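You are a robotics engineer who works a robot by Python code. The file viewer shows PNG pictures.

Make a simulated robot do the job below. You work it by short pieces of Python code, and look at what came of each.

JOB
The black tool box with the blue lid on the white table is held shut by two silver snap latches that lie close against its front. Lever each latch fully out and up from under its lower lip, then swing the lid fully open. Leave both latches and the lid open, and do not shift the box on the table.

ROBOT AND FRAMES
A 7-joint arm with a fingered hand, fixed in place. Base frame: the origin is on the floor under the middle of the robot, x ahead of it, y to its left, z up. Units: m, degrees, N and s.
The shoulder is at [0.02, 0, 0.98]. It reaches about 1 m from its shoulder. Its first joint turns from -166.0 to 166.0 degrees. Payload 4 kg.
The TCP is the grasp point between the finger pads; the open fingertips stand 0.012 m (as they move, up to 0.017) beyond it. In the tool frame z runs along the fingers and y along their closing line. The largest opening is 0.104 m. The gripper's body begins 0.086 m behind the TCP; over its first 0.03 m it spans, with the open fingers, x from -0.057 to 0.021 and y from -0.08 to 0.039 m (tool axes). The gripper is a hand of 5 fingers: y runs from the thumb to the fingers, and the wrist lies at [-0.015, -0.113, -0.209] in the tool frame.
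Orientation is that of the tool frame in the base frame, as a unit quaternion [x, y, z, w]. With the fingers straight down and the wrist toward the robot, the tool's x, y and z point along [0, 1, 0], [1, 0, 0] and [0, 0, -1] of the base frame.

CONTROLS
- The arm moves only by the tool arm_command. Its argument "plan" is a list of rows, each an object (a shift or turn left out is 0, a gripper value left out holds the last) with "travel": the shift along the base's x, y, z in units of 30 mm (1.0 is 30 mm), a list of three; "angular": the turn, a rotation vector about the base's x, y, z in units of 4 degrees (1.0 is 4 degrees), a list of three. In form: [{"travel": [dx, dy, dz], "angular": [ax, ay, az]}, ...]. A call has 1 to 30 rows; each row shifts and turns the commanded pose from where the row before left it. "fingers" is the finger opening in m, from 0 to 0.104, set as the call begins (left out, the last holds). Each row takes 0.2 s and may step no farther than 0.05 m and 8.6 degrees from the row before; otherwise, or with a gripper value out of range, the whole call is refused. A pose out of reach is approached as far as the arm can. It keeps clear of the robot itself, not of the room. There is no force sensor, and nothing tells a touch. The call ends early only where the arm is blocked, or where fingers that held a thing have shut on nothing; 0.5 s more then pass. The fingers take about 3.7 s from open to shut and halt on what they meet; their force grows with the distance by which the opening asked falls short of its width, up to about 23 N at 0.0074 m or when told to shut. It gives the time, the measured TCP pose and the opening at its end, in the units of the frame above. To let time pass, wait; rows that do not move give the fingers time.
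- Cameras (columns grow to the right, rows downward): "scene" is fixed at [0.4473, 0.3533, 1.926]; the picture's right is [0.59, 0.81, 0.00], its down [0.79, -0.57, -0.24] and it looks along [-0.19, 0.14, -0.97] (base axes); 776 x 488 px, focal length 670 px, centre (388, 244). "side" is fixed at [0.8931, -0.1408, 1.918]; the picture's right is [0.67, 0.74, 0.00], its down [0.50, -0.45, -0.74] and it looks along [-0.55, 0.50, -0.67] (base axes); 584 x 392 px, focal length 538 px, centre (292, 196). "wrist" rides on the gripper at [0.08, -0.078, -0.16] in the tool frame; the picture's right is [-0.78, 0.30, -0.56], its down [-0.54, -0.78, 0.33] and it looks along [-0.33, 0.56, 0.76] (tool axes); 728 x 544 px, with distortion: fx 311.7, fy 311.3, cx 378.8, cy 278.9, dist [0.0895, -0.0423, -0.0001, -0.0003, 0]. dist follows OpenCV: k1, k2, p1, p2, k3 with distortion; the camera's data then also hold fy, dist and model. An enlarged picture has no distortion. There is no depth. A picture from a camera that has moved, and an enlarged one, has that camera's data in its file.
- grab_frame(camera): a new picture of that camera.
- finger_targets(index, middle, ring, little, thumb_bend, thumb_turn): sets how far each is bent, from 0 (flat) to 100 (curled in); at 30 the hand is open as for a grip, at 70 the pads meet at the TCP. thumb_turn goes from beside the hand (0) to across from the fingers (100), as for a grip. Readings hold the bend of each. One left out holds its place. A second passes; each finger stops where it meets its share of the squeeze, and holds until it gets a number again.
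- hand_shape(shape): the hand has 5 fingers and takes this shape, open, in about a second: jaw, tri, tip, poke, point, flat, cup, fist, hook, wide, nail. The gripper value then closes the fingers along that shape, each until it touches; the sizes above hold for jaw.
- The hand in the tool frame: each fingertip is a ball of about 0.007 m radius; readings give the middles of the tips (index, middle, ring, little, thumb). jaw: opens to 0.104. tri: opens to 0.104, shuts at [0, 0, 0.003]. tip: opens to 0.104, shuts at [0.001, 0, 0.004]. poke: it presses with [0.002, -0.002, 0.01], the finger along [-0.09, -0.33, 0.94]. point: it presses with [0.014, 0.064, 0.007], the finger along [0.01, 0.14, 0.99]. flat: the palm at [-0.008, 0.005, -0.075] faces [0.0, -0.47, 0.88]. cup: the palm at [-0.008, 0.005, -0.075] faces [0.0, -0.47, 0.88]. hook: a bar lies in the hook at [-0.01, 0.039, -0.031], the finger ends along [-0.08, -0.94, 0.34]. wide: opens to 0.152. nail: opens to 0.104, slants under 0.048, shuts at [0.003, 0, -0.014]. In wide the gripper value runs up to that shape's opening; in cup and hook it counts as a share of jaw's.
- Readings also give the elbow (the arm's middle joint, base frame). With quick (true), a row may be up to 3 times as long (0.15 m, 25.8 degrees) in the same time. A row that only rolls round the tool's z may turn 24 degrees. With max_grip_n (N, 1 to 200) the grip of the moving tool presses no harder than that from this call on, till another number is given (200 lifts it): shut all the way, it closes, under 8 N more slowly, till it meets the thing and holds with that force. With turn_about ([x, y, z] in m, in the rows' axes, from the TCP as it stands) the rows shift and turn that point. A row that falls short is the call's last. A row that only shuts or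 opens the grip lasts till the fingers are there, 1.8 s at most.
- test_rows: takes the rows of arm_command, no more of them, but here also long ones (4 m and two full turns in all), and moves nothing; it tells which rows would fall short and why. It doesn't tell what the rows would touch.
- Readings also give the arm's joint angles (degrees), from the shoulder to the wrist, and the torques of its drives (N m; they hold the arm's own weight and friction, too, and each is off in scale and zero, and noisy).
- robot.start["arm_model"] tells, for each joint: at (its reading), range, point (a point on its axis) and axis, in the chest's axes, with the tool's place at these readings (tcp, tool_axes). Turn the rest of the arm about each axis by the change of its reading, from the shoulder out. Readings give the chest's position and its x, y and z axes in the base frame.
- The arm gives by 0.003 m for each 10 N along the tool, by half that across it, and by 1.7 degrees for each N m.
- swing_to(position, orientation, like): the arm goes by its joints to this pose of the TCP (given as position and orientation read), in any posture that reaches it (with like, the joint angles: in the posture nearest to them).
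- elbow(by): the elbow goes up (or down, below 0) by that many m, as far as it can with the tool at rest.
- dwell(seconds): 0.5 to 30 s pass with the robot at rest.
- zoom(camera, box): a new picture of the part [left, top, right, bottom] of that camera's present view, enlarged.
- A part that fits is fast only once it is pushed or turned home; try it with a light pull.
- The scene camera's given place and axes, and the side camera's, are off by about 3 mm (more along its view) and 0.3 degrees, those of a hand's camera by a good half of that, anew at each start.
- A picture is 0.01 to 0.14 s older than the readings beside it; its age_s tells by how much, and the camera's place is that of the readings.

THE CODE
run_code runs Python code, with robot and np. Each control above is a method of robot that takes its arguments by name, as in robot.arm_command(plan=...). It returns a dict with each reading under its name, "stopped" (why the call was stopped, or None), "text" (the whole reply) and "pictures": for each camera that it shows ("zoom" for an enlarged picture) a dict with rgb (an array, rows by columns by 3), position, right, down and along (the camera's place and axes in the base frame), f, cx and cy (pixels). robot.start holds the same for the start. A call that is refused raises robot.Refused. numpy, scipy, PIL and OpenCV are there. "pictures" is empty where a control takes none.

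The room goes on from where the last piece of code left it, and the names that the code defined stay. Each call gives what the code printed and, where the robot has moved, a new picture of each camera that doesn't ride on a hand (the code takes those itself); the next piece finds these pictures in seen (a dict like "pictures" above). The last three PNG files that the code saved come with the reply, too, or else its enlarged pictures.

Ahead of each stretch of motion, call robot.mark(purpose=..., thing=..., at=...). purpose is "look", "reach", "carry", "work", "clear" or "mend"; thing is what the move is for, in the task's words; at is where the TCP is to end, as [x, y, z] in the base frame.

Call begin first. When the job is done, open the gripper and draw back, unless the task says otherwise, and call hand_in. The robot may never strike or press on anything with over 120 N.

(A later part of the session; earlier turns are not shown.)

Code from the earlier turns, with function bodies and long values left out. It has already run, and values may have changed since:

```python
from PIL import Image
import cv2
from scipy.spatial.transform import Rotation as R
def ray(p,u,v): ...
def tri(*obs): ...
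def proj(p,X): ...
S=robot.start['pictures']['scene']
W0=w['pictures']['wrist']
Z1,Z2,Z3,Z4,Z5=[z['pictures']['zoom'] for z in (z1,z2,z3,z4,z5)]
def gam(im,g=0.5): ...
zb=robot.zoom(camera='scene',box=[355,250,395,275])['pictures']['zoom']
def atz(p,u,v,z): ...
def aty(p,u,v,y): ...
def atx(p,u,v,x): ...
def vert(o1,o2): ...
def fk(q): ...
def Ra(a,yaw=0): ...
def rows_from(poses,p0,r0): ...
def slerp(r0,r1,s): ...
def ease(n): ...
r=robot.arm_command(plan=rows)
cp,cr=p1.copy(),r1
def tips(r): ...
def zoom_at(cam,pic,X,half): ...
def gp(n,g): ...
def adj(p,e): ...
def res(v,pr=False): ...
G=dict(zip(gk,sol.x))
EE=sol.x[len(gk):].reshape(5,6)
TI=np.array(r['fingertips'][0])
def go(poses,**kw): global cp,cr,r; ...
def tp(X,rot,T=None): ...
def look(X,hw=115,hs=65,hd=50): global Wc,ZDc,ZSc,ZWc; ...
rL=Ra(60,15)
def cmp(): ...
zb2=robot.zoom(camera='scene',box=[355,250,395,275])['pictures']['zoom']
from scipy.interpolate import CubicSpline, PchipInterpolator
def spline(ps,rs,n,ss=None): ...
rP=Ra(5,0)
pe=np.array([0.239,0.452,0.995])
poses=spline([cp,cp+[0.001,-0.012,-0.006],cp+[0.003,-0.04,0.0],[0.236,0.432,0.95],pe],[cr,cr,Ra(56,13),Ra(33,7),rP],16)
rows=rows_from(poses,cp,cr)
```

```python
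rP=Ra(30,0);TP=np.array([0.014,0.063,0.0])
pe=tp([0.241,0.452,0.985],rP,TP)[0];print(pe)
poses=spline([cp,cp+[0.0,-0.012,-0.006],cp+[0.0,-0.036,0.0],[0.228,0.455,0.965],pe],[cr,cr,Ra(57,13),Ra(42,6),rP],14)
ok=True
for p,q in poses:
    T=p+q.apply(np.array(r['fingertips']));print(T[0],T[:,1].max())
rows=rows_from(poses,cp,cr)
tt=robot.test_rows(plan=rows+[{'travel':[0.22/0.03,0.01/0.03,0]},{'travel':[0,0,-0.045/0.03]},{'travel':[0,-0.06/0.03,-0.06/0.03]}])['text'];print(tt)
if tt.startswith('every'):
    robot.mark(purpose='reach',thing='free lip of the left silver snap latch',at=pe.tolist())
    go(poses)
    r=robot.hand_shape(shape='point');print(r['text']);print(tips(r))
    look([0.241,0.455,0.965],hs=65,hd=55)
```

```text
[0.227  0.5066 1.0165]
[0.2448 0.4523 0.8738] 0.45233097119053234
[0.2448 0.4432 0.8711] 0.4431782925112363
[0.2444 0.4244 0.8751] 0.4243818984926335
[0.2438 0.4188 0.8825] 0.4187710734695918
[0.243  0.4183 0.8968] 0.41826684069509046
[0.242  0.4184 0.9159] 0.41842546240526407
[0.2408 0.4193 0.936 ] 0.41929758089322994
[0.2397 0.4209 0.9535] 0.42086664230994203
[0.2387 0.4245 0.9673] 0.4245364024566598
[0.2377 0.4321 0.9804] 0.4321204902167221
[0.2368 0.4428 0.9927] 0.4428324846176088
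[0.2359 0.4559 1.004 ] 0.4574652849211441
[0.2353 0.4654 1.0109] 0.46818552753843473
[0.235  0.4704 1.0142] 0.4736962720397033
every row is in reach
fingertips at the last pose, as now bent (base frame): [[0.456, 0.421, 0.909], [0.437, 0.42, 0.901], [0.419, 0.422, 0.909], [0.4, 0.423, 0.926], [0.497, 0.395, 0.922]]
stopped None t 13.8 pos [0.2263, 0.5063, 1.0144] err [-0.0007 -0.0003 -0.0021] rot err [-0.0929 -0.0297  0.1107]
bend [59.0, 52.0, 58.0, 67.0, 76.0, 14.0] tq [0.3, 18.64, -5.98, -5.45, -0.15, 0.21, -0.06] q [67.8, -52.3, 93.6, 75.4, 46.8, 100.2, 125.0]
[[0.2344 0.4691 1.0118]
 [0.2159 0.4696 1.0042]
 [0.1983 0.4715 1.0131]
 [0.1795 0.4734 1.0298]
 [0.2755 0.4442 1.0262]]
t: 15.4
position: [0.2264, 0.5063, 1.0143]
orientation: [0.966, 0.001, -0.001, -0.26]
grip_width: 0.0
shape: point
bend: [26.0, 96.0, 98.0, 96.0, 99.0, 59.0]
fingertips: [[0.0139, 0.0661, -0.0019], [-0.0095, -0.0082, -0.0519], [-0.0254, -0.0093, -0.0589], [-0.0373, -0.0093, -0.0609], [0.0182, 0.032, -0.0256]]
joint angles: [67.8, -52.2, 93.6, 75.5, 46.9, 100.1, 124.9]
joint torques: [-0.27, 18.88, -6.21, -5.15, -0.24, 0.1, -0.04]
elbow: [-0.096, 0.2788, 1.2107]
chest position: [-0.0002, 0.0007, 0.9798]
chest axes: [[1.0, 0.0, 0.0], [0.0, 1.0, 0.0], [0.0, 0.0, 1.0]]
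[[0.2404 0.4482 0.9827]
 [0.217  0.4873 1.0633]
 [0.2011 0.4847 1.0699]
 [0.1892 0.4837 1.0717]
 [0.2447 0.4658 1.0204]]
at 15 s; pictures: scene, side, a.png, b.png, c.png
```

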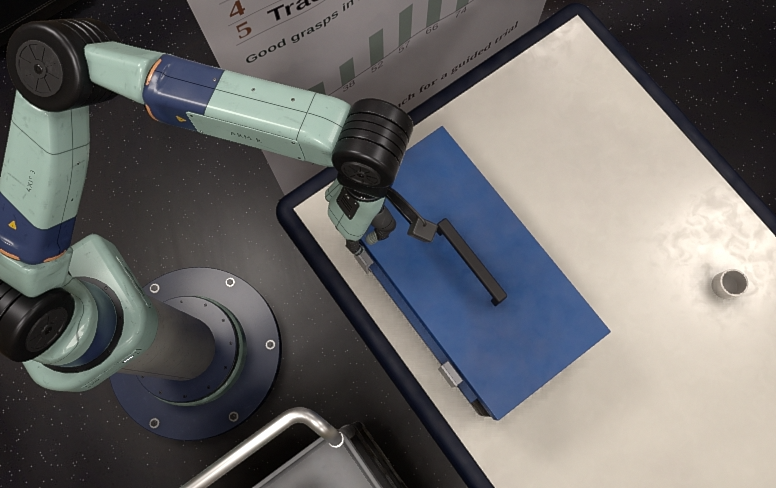

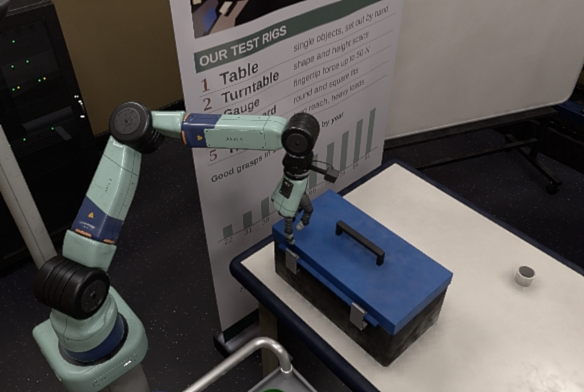

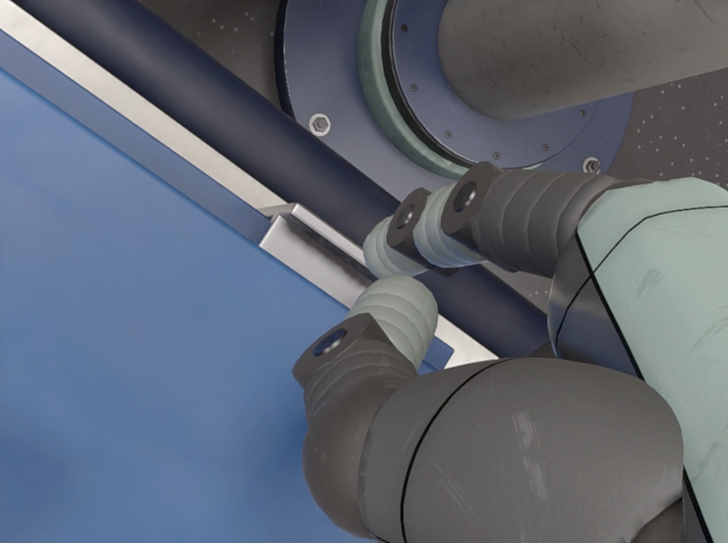

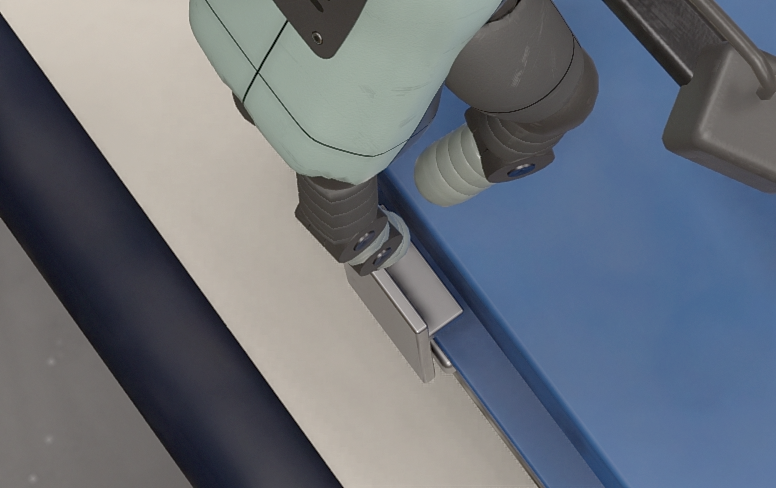

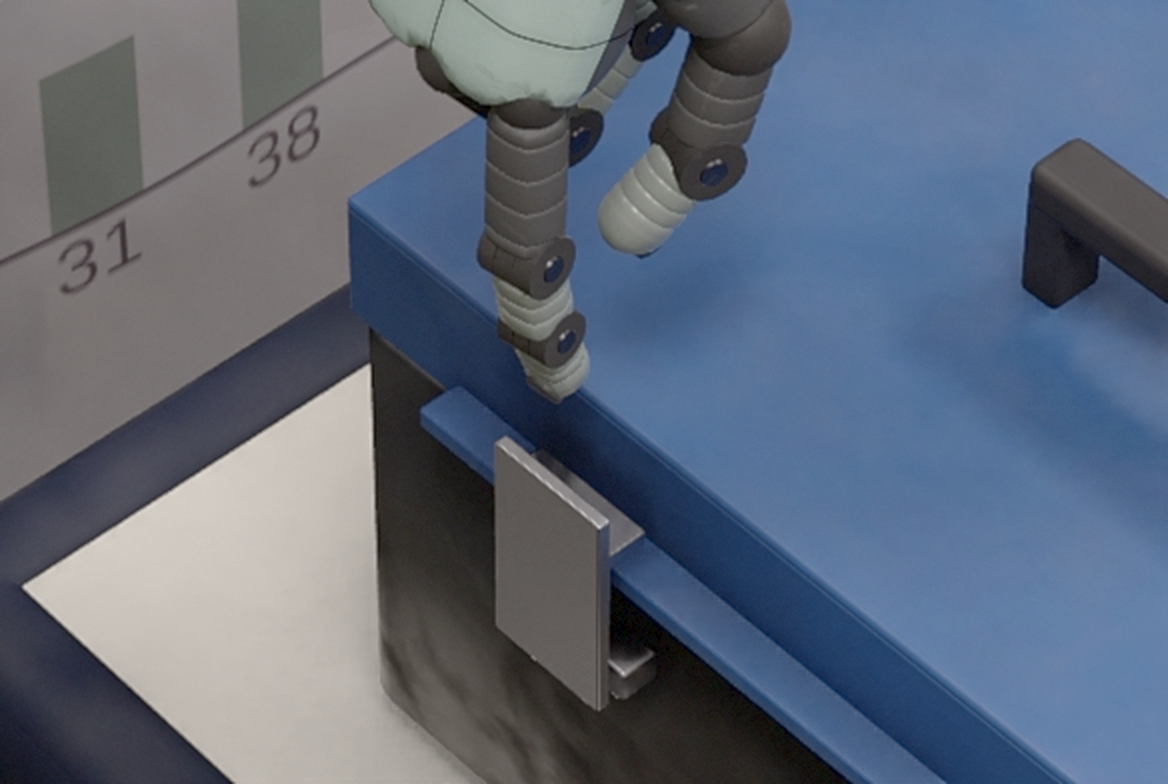

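```python
def boxshift(show=False):
    a=robot.zoom(camera='scene',box=[320,190,440,290])['pictures']['zoom']['rgb'];b=robot.zoom(camera='scene',box=[410,330,530,430])['pictures']['zoom']['rgb']
    for nm,old,new,(u,v) in (('FL',Z1['rgb'],a,(185,50)),('L1',Z1['rgb'],a,(345,365)),('L2',Z2['rgb'],b,(325,250)),('ledgeR',Z2['rgb'],b,(405,340)),('FR',Z2['rgb'],b,(529,425)),('foot',Z2['rgb'],b,(440,405))):
        T=old[v-30:v+30,u-30:u+30];m=cv2.matchTemplate(new,T,cv2.TM_CCOEFF_NORMED);_,mx,_,l=cv2.minMaxLoc(m)
        d=np.array([l[0]+30-u,l[1]+30-v]);print(nm,round(mx,2),d,(d[0]*S['right']+d[1]*S['down'])[:2]*1.0/3271*1000,'mm')
    if show: Image.fromarray(np.vstack([np.hstack([Z1['rgb'],a]),np.hstack([Z2['rgb'],b])])).save('d.png')
boxshift(True)
Wc=robot.grab_frame(camera='wrist')['pictures']['wrist']
Zq=zoom_at('wrist',Wc,[0.245,0.45,0.965],50);Image.fromarray(gam(Zq['rgb'],0.7)).resize((1456,1088),Image.LANCZOS).save('a.png');Zq=adj(Zq,EE[2])
for n in ('1TR','1BR','1MR'): print(n,2*proj(Zq,gp(n,G)))
print(2*proj(Zq,tips(r)[0]), 2*Zq['f']/((tips(r)[0]-Zq['position'])@Zq['along'])/1000,'px/mm')
cs=lambda p:adj(p,EE[0]);cd=lambda p:adj(p,EE[1]);cw=lambda p:adj(p,EE[2])
for k,o in {'FL':[(cs(Z1),173,47),(cd(Z3),121,103),(cw(W0),60,444)],'FR':[(cs(Z2),529,436),(cd(Z3),347,288),(cw(W0),273,181)],'BR':[(cs(S),612,331),(cd(Z3),459,193),(cw(W0),135,82)],'tab':[(cs(S),294,208),(cd(Z3),60,172),(cw(W0),76,523)]}.items(): print(k,tri(*o))
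print('DIP',tri((ZWc,406,215),(ZSc,381,257),(ZDc,567/2,341/2)),'PIP',tri((ZWc,465,196),(ZSc,364,241),(ZDc,553/2,268/2)))
```

```text
FL 0.72 [ 1 -9] [-1.981   1.8171] mm
L1 0.94 [-9  9] [ 0.5437 -3.7959] mm
L2 0.97 [-4  6] [ 0.7218 -2.0359] mm
ledgeR 0.98 [-3  5] [ 0.6614 -1.6141] mm
FR 0.99 [-2  5] [ 0.8411 -1.3668] mm
foot 1.0 [-2  4] [ 0.601  -1.1924] mm
1TR [427.5529 424.0292]
1BR [186.0922 450.2559]
1MR [240.9043 629.3641]
[942.2339 595.4654] 20.30465790324532 px/mm
FL (array([0.1529, 0.4671, 0.9578]), [0.0008, 0.0004, 0.0006])
FR (array([0.548 , 0.4671, 0.9585]), [0.0012, 0.0014, 0.0009])
BR (array([0.5487, 0.6754, 0.9574]), [0.0002, 0.001, 0.0008])
tab (array([0.0684, 0.4175, 0.7828]), [0.0017, 0.001, 0.0013])
DIP (array([0.2499, 0.4445, 0.9986]), [0.0007, 0.0003, 0.0004]) PIP (array([0.2496, 0.441 , 1.0236]), [0.001, 0.0002, 0.0009])
at 15 s; pictures: d.png, a.png
```

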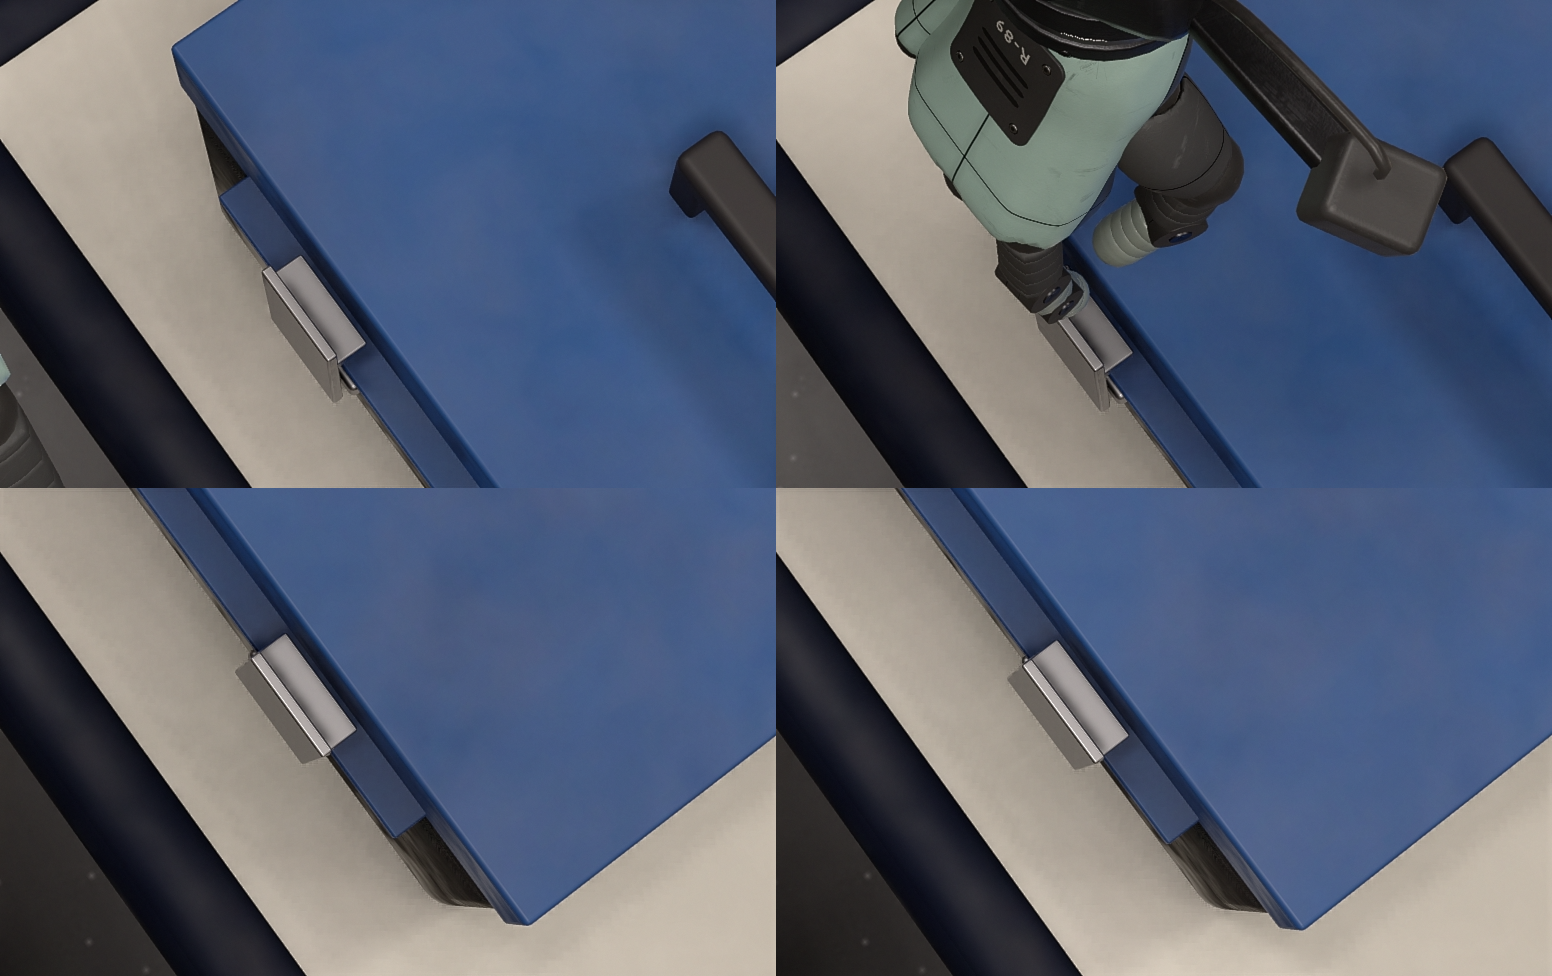

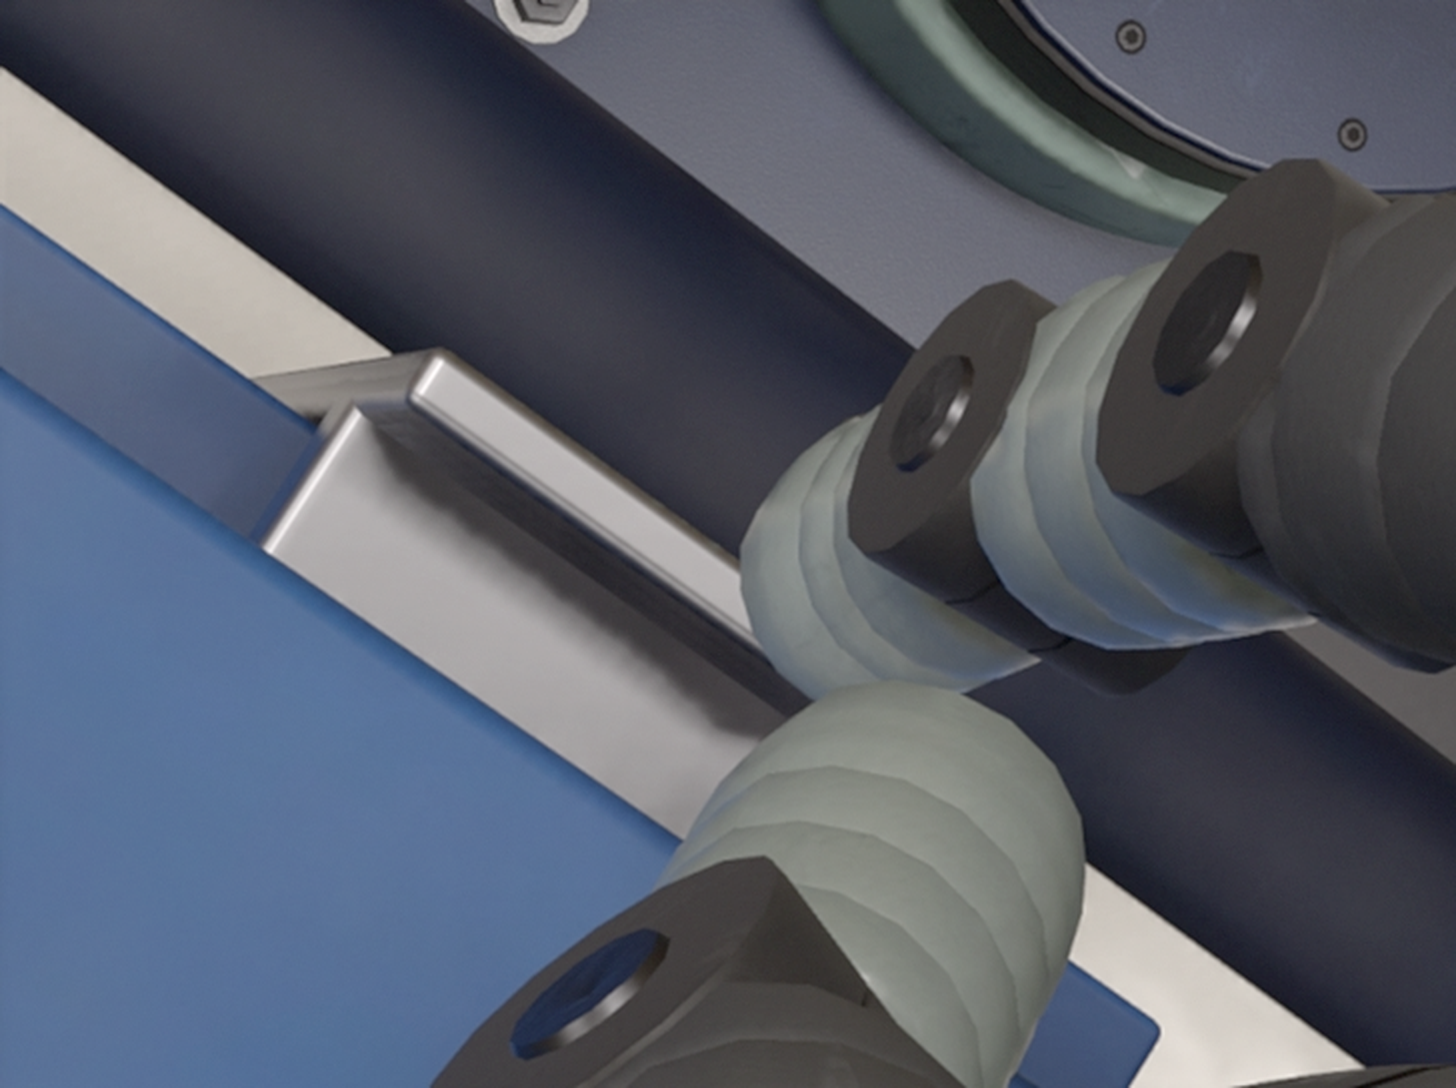

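```python
TI=np.array(r['fingertips'][0]);off=np.array([-0.0005,0.0,-0.0017])
def tq(X,rot): return tp(np.array(X)-off,rot)
robot.mark(purpose='work',thing='left silver snap latch',at=tq([0.2415,0.4548,0.945],rP)[0].tolist())
go([tq([0.2415,y,z],rP) for y,z in ((0.4497,0.977),(0.452,0.967),(0.4538,0.958),(0.4546,0.952),(0.4548,0.948),(0.4548,0.945))]);print(r['fingertips'])
look([0.245,0.452,0.935],hw=70,hs=45,hd=45);boxshift()
```

```text
stopped None t 17.2 pos [0.2296, 0.5118, 0.9773] err [ 0.0015 -0.0012 -0.0008] rot err [-0.0929  0.0514  0.2511]
bend [27.0, 100.0, 100.0, 100.0, 99.0, 87.0] tq [-0.86, 18.48, -6.03, -5.72, 0.37, -0.19, -0.08] q [68.0, -54.9, 95.4, 77.9, 48.8, 96.7, 124.4]
[[0.2442 0.4542 0.9458]
 [0.2208 0.488  1.031 ]
 [0.2047 0.4883 1.0355]
 [0.1922 0.4873 1.0403]
 [0.2478 0.4709 0.9848]]
[[0.0144, 0.0657, -0.0015], [-0.009, -0.0062, -0.0584], [-0.0251, -0.0087, -0.0621], [-0.0376, -0.0103, -0.0667], [0.018, 0.0318, -0.027]]
FL 0.75 [-25  -4] [-5.4521 -5.4862] mm
L1 0.91 [-9  9] [ 0.5437 -3.7959] mm
L2 0.97 [-4  6] [ 0.7218 -2.0359] mm
ledgeR 0.98 [-3  5] [ 0.6614 -1.6141] mm
FR 0.99 [-2  5] [ 0.8411 -1.3668] mm
foot 1.0 [-2  4] [ 0.601  -1.1924] mm
at 17 s; pictures: scene, side, a.png, b.png, c.png
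```

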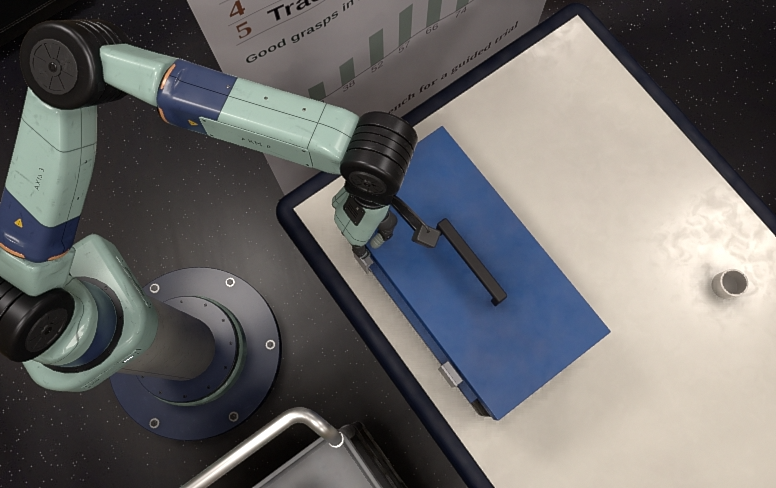

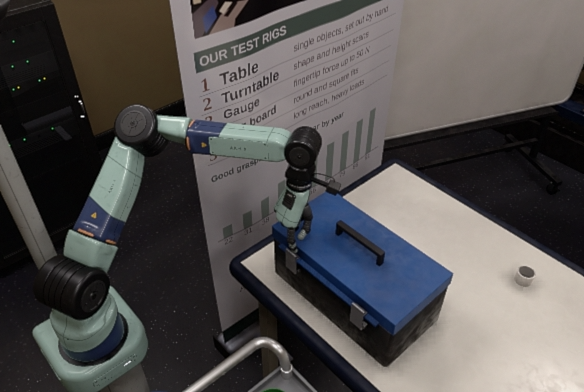

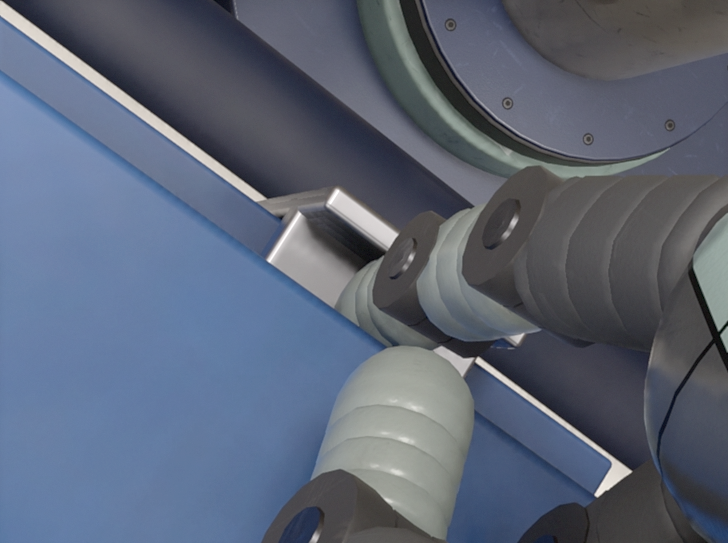

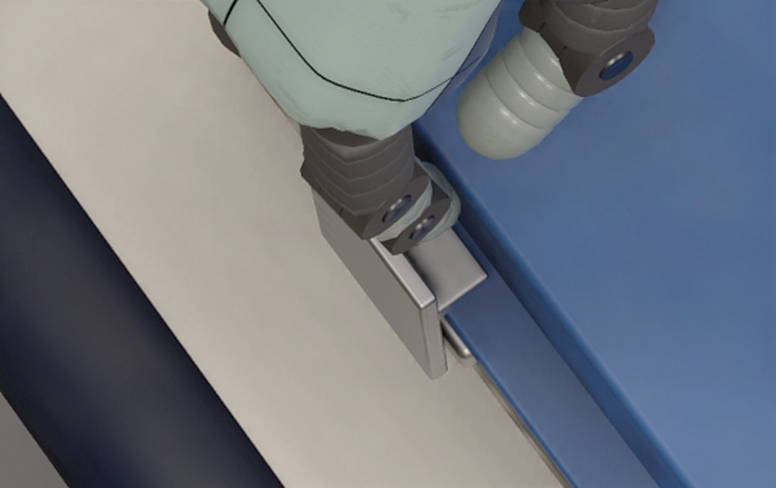

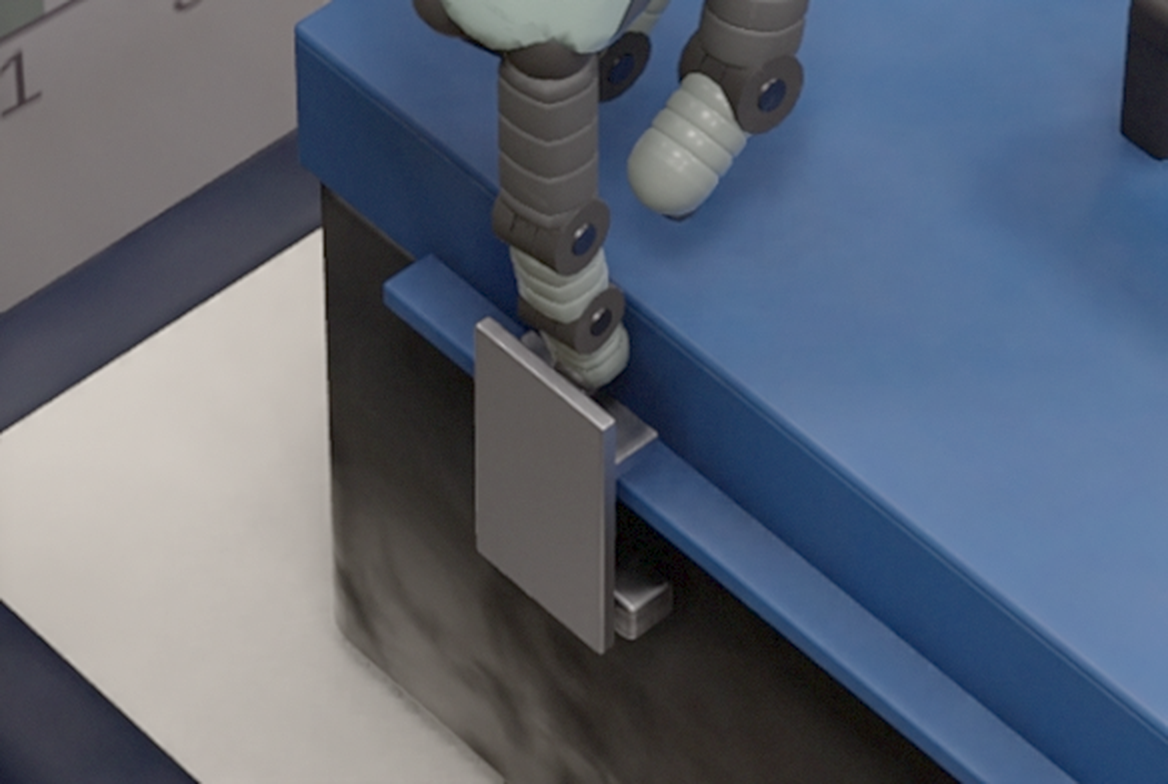

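```python
off=np.array([0.001,-0.0007,-0.001])
def arc(x,yh,th,rho=0.057,d=0.009,zh=0.8855):
    t=np.radians(th);return np.array([x,yh-rho*np.sin(t)+d*np.cos(t),zh+rho*np.cos(t)+d*np.sin(t)])
poses=[tq(arc(0.243,0.4477,th),rP) for th in (2.5,6,11,17,22)]
robot.mark(purpose='work',thing='left silver snap latch',at=poses[-1][0].tolist())
go(poses);print(r['fingertips'])
look([0.245,0.44,0.92],hw=80,hs=55,hd=50);boxshift()
```

```text
stopped None t 18.8 pos [0.2285, 0.4949, 0.975] err [0.0004 0.0013 0.0009] rot err [0.2689 0.0514 0.2511]
bend [32.0, 100.0, 100.0, 100.0, 99.0, 87.0] tq [0.01, 18.49, -6.81, -5.18, -0.38, 0.28, 0.0] q [65.9, -53.9, 94.1, 82.2, 48.0, 95.0, 122.3]
[[0.2416 0.4447 0.9441]
 [0.2197 0.4708 1.0286]
 [0.2036 0.471  1.033 ]
 [0.1911 0.47   1.0378]
 [0.2467 0.4539 0.9823]]
[[0.0129, 0.059, 0.0013], [-0.009, -0.0062, -0.0584], [-0.0251, -0.0087, -0.0621], [-0.0376, -0.0103, -0.0667], [0.018, 0.0318, -0.027]]
FL 0.75 [-79  35] [ -5.7911 -25.6455] mm
L1 0.64 [-241 -286] [-111.9632   -9.731 ] mm
L2 0.98 [-3  4] [ 0.4213 -1.4397] mm
ledgeR 0.99 [-2  3] [ 0.3609 -1.0179] mm
FR 0.99 [-2  3] [ 0.3609 -1.0179] mm
foot 0.99 [-2  2] [ 0.1208 -0.8435] mm
at 19 s; pictures: scene, side, a.png, b.png, c.png
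```

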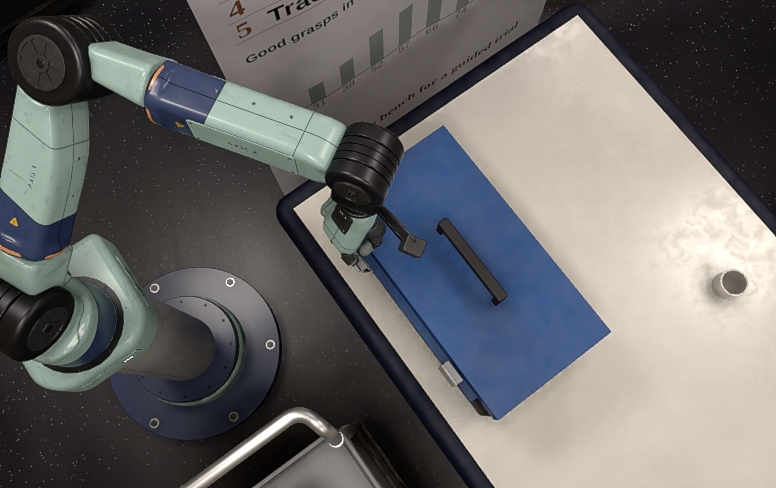

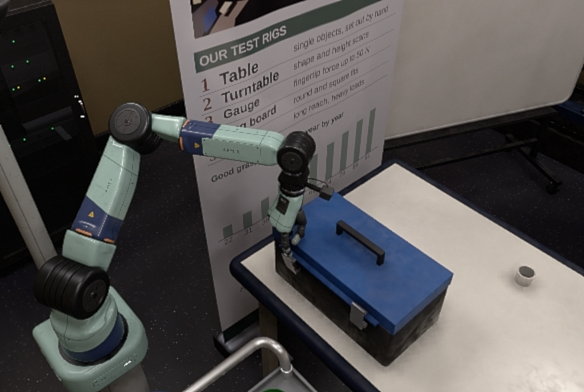

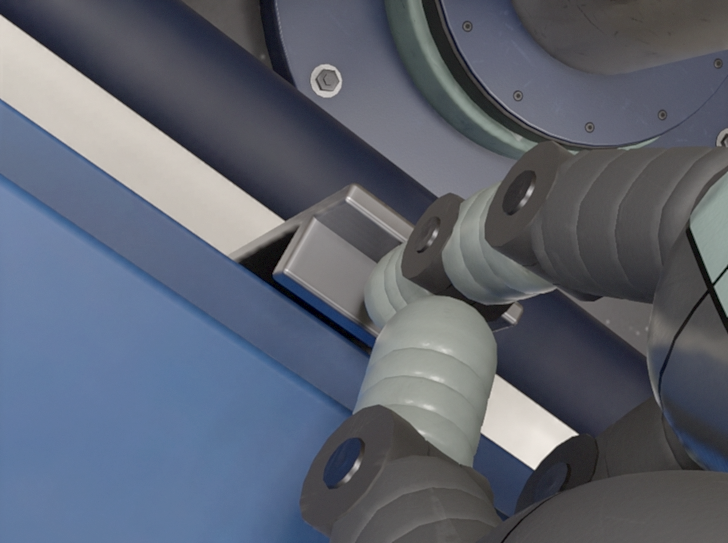

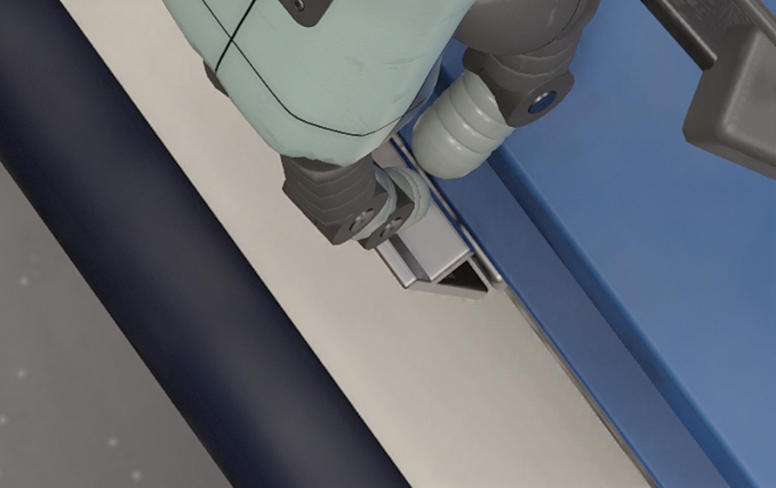

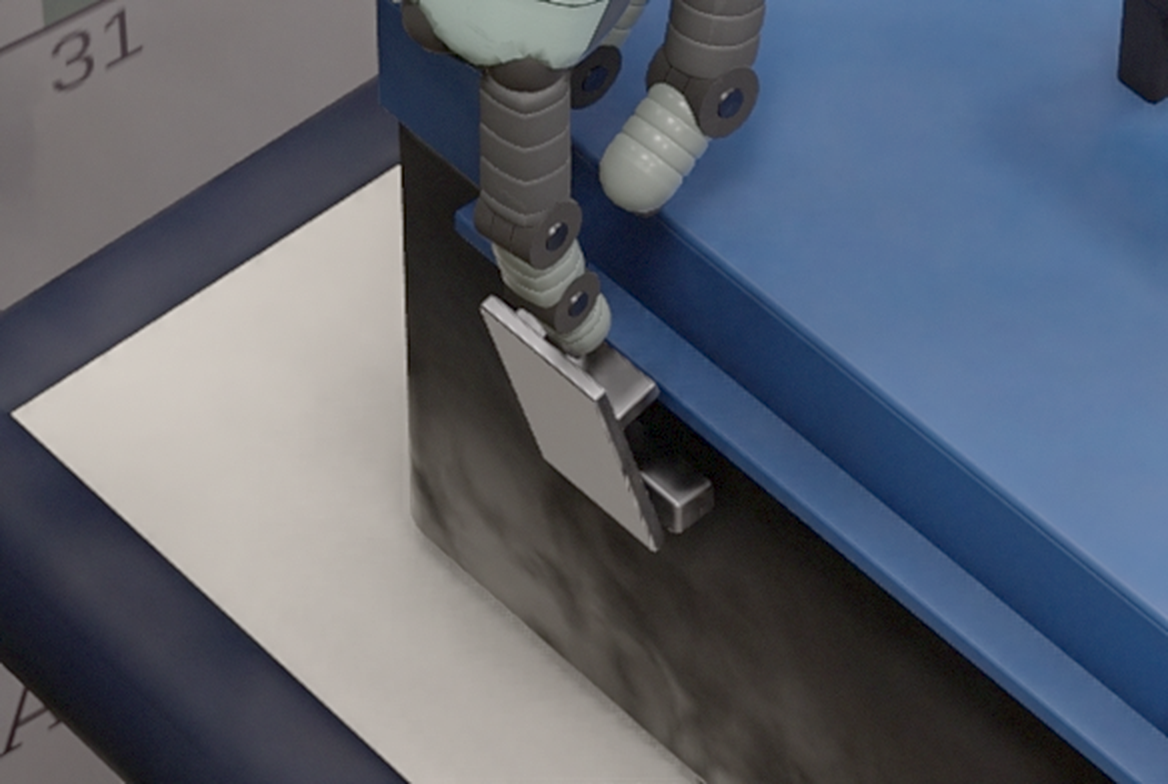

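```python
print('TR',tri((ZWc,352,184),(ZSc,406,288),(ZDc,594/2,402/2)))
print('MR',tri((ZWc,281,272),(ZSc,471,250),(ZDc,656/2,385/2)))
print('BR',tri((ZSc,481,299),(ZDc,653/2,551/2)))
print('K1',tri((ZSc,499,281),(ZDc,677/2,507/2)))
print(gp('1TR',G),gp('1MR',G),gp('1BR',G),gp('K1',G))
print('DIP',tri((ZWc,427,235),(ZSc,389,229),(ZDc,578/2,302/2)))
```

```text
TR (array([0.2592, 0.4318, 0.9382]), [0.0006, 0.0004, 0.0005])
MR (array([0.2594, 0.4486, 0.931 ]), [0.0006, 0.0004, 0.0003])
BR (array([0.259, 0.449, 0.877]), [0.0005, 0.0005])
K1 (array([0.2605, 0.4538, 0.889 ]), [0.0001, 0.0001])
[0.2587 0.4496 0.9447] [0.2587 0.4636 0.9324] [0.2587 0.4496 0.8805] [0.2604 0.4559 0.8901]
DIP (array([0.2505, 0.4352, 0.9585]), [0.0008, 0.0002, 0.0007])
at 19 s; pictures: none, as the robot has not moved
```

```python
def rel(p,pp,k):
    K=atx(p,k[0]/2,k[1]/2,0.2604);return np.array([(atx(p,u/2,v/2,0.2587)-K)[1:] for u,v in pp]),K
A,K0=rel(cd(Z4),[(577,346),(644,353),(573,634)],(611,576))
B,K1=rel(ZDc,[(594,402),(656,385),(653,551)],(677,507))
print(A,B,K0,K1)
a=A-A.mean(0);b=B-B.mean(0);th=np.arctan2((a[:,0]*b[:,1]-a[:,1]*b[:,0]).sum(),(a*b).sum());Rm=np.array([[np.cos(th),-np.sin(th)],[np.sin(th),np.cos(th)]])
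c=np.linalg.solve(np.eye(2)-Rm,B.mean(0)-Rm@A.mean(0));print(np.degrees(th),c,c+K1[1:])
```

```text
[[-0.0059  0.054 ]
 [ 0.0074  0.0425]
 [-0.0059 -0.0101]] [[-0.0222  0.0491]
 [-0.005   0.0413]
 [-0.0052 -0.0118]] [0.2604 0.4559 0.8904] [0.2604 0.4538 0.889 ]
14.987622715478391 [ 0.0039 -0.0077] [0.4576 0.8813]
at 19 s; pictures: none, as the robot has not moved
```

```python
off=np.array([0.0008,0.0,-0.0003])
poses=[tq(arc(0.243,0.4568,th,rho,d,0.8835),Ra(a)) for th,rho,d,a in ((28,0.061,0.004,32),(36,0.060,0.004,35),(45,0.059,0.004,38),(54,0.058,0.004,41),(62,0.0575,0.005,43))]
robot.mark(purpose='work',thing='left silver snap latch',at=poses[-1][0].tolist())
go(poses);print(r['fingertips'])
look([0.245,0.43,0.91],hw=90,hs=60,hd=55);boxshift()
```

```text
stopped None t 20.5 pos [0.2287, 0.4575, 0.9597] err [ 0.0004 -0.0005  0.0008] rot err [ 0.2838  0.042  -0.1066]
bend [29.0, 100.0, 100.0, 100.0, 99.0, 87.0] tq [-0.24, 15.07, -6.4, -5.48, 0.17, -0.08, -0.03] q [58.1, -48.3, 90.0, 100.0, 54.4, 80.8, 113.6]
[[0.241  0.4116 0.9159]
 [0.2197 0.422  1.0065]
 [0.2036 0.4213 1.0109]
 [0.1911 0.4193 1.0153]
 [0.2466 0.4158 0.9575]]
[[0.0124, 0.0634, 0.0004], [-0.009, -0.0062, -0.0584], [-0.0251, -0.0087, -0.0621], [-0.0376, -0.0103, -0.0667], [0.018, 0.0318, -0.027]]
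FL 0.7 [335 200] [108.2053  47.9818] mm
L1 0.58 [-232   78] [-22.9572 -70.9906] mm
L2 0.98 [-3  4] [ 0.4213 -1.4397] mm
ledgeR 0.99 [-2  3] [ 0.3609 -1.0179] mm
FR 0.99 [-2  3] [ 0.3609 -1.0179] mm
foot 0.99 [-2  2] [ 0.1208 -0.8435] mm
at 21 s; pictures: scene, side, a.png, b.png, c.png
```

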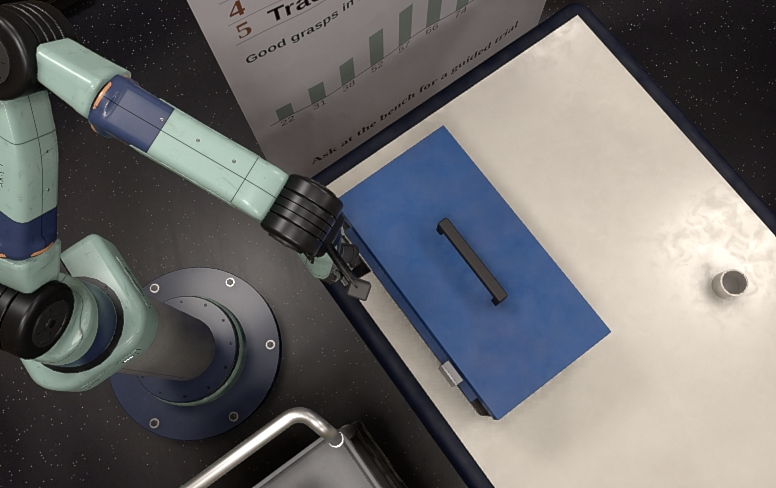

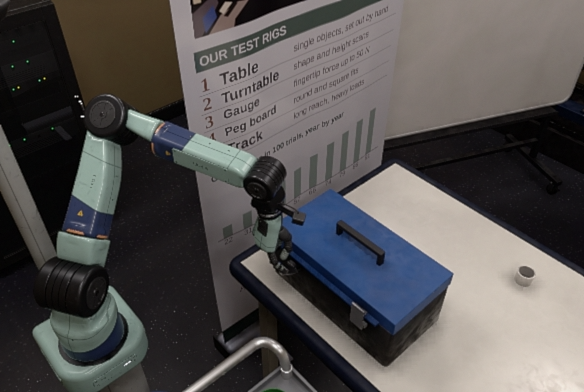

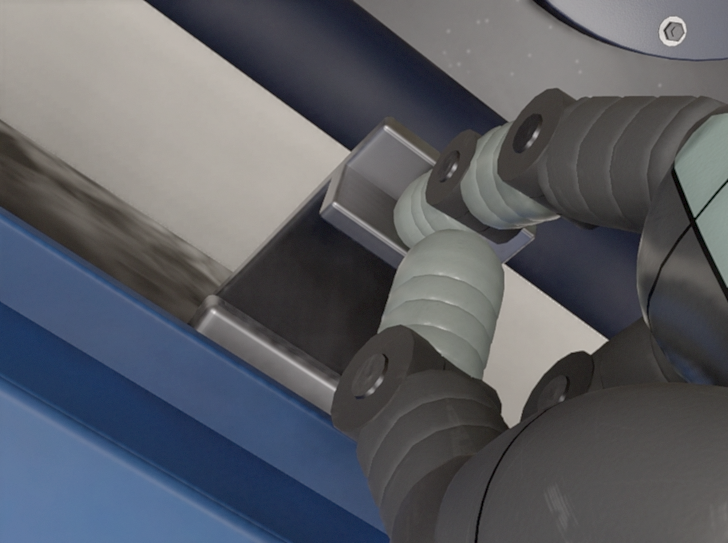

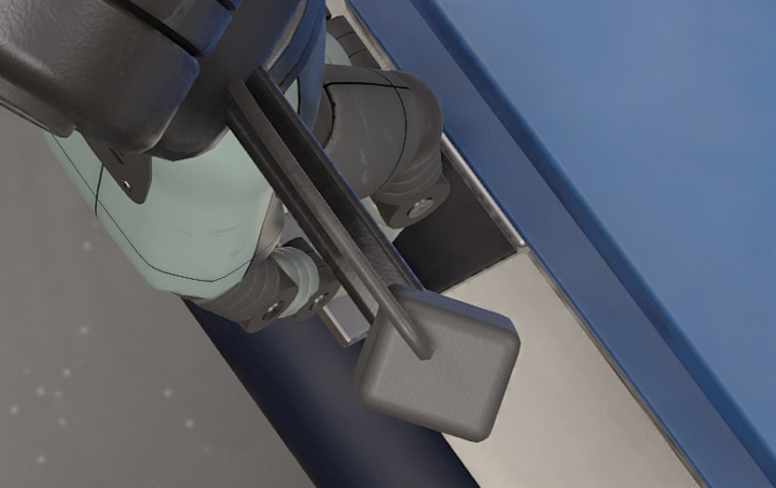

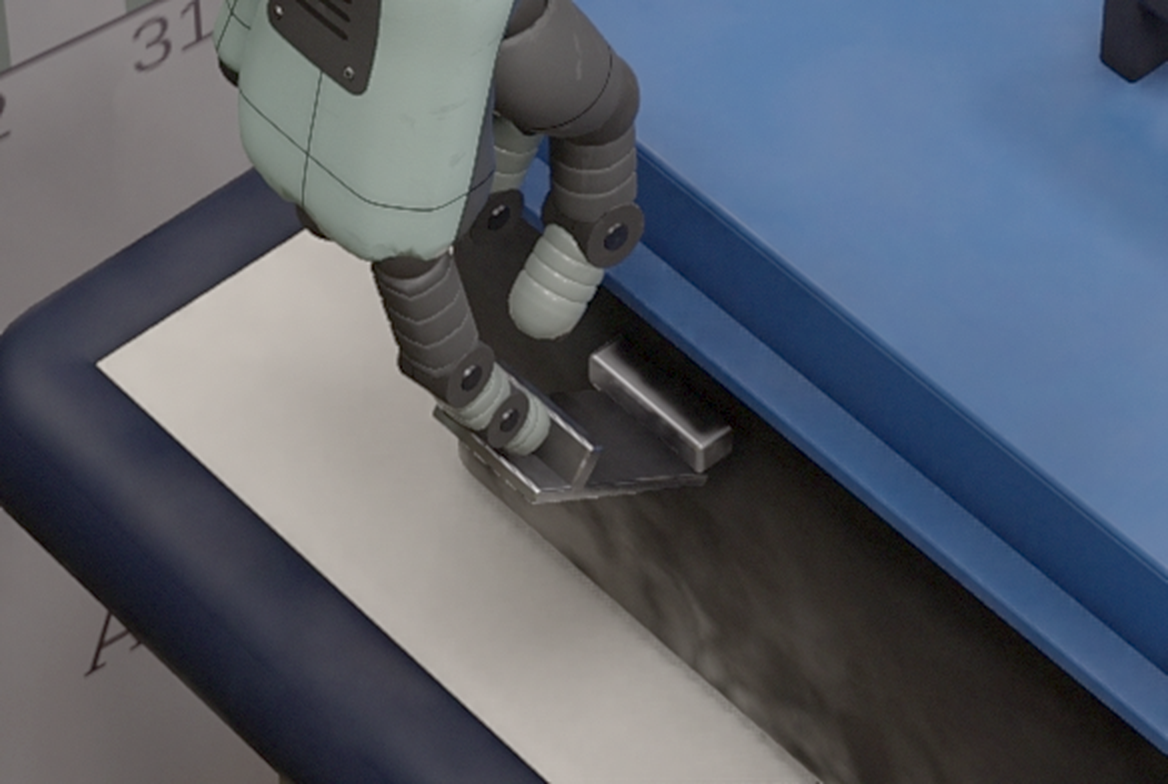

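```python
poses=[tq(arc(0.243,0.4568,th,rho,d,0.8835),Ra(a)) for th,rho,d,a in ((68,0.0575,0.005,44),(76,0.0575,0.005,45),(83,0.0575,0.0055,45),(87,0.0575,0.0055,45))]
robot.mark(purpose='work',thing='left silver snap latch',at=poses[-1][0].tolist())
go(poses);print(r['fingertips'])
look([0.245,0.43,0.90],hw=90,hs=60,hd=55);boxshift()
def lpt(x,yh,th,rho,d): return arc(x,yh,th,rho,d,0.8835)
for th in (70,80,90,100): print(th,2*proj(ZDc,lpt(0.2590,0.4568,th,0.060,-0.009)))
```

```text
stopped None t 21.9 pos [0.229, 0.4473, 0.9389] err [ 0.0007 -0.0004  0.0012] rot err [ 0.0282 -0.1058 -0.0438]
bend [30.0, 100.0, 100.0, 100.0, 99.0, 87.0] tq [-0.03, 12.87, -4.6, -5.49, 0.28, -0.09, 0.0] q [57.5, -48.2, 90.8, 104.4, 56.7, 76.9, 110.7]
[[0.2431 0.4052 0.8957]
 [0.2199 0.4104 0.9845]
 [0.2038 0.4095 0.9889]
 [0.1913 0.4074 0.9933]
 [0.247  0.4057 0.9355]]
[[0.0141, 0.0603, 0.0008], [-0.009, -0.0062, -0.0584], [-0.0251, -0.0087, -0.0621], [-0.0376, -0.0103, -0.0667], [0.018, 0.0318, -0.027]]
FL 0.99 [-8  6] [ 0.0031 -3.0253] mm
L1 0.64 [-174 -311] [-105.9273   11.2021] mm
L2 0.98 [-3  4] [ 0.4213 -1.4397] mm
ledgeR 0.99 [-2  3] [ 0.3609 -1.0179] mm
FR 0.99 [-2  3] [ 0.3609 -1.0179] mm
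foot 0.99 [-2  2] [ 0.1208 -0.8435] mm
70 [513.7228 521.7932]
80 [510.2935 553.7894]
90 [512.9457 581.367 ]
100 [521.4935 603.7167]
at 22 s; pictures: scene, side, a.png, b.png, c.png
```

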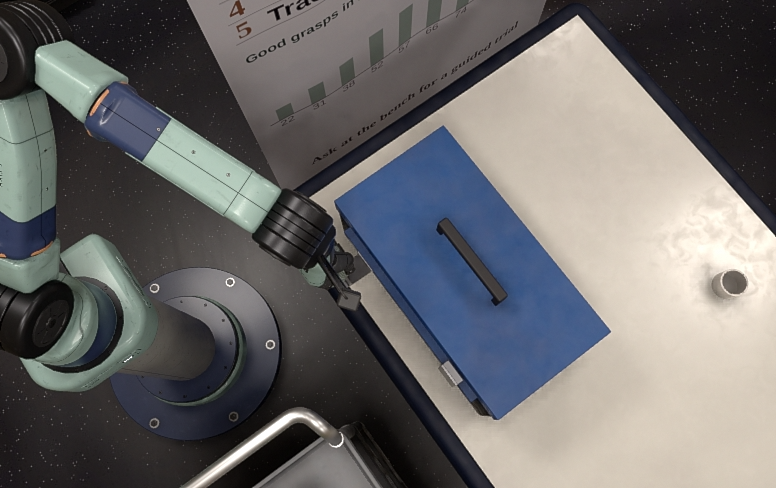

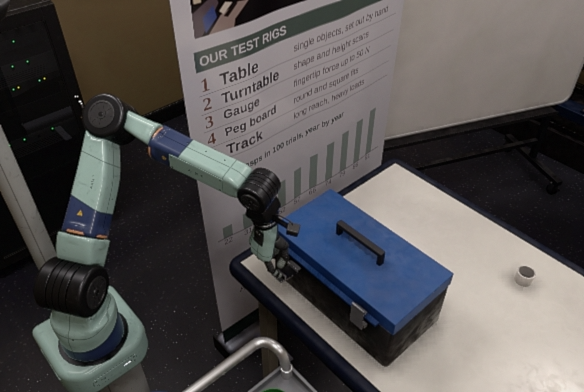

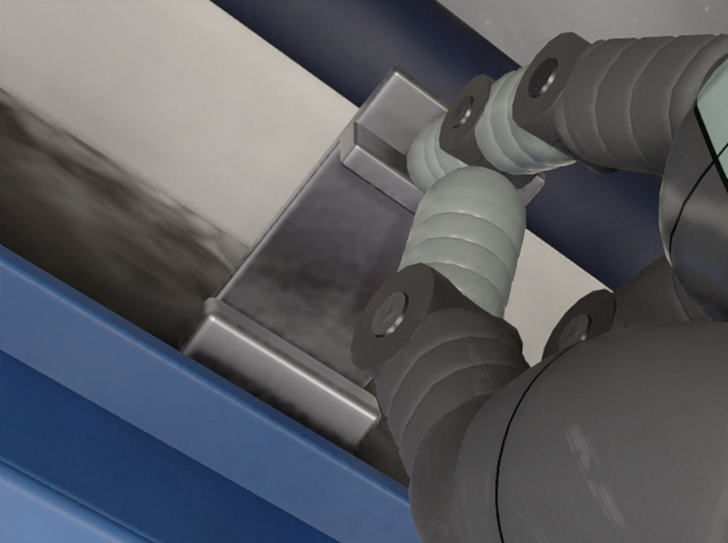

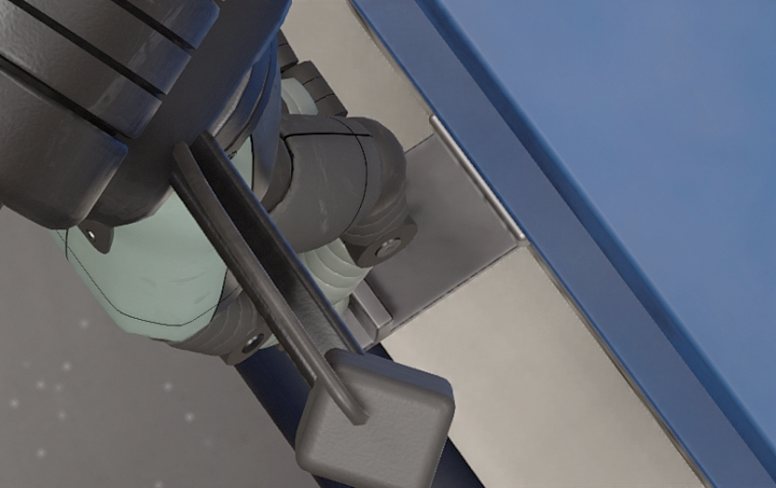

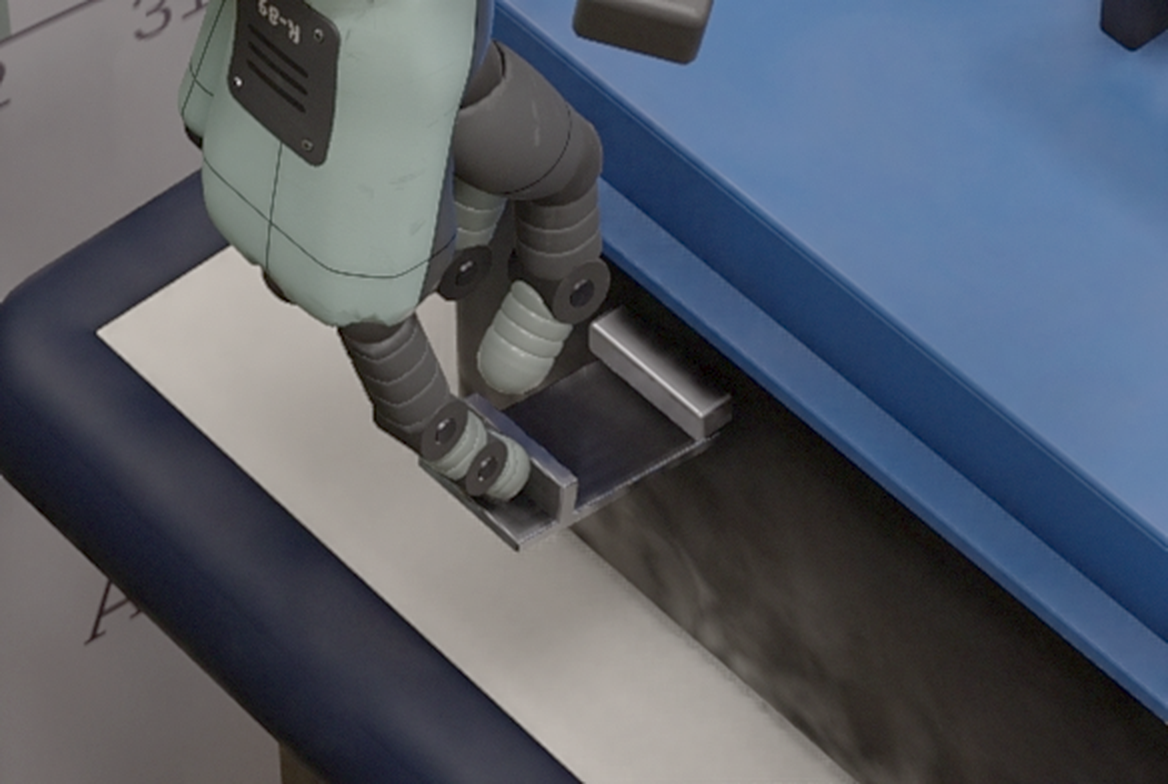

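```python
poses=[tq(arc(0.243,0.4568,th,rho,d,0.8835),Ra(a)) for th,rho,d,a in ((91,0.058,0.0055,44),(95,0.0585,0.0055,43),(98,0.0585,0.0055,42))]
robot.mark(purpose='work',thing='left silver snap latch',at=poses[-1][0].tolist())
go(poses);print(r['fingertips'])
look([0.245,0.43,0.90],hw=90,hs=60,hd=55);boxshift()
```

```text
stopped None t 23.2 pos [0.2294, 0.4448, 0.9307] err [ 0.0011 -0.0037  0.0068] rot err [-1.7596 -0.6829 -0.1394]
bend [34.0, 100.0, 100.0, 100.0, 99.0, 87.0] tq [-1.35, 9.16, 1.86, -0.83, 1.15, 0.49, -0.1] q [58.3, -50.4, 91.5, 102.2, 53.9, 79.2, 112.9]
[[0.2426 0.4039 0.8931]
 [0.2197 0.4118 0.9792]
 [0.2036 0.4114 0.9834]
 [0.191  0.4097 0.9878]
 [0.2473 0.403  0.931 ]]
[[0.0128, 0.0556, 0.0024], [-0.009, -0.0062, -0.0584], [-0.0251, -0.0087, -0.0621], [-0.0376, -0.0103, -0.0667], [0.018, 0.0318, -0.027]]
FL 0.7 [334 198] [107.5455  48.0833] mm
L1 0.57 [-315 -107] [-82.2845 -59.255 ] mm
L2 0.98 [-3  4] [ 0.4213 -1.4397] mm
ledgeR 0.99 [-2  3] [ 0.3609 -1.0179] mm
FR 0.99 [-2  3] [ 0.3609 -1.0179] mm
foot 0.99 [-2  2] [ 0.1208 -0.8435] mm
at 23 s; pictures: scene, side, a.png, b.png, c.png
```

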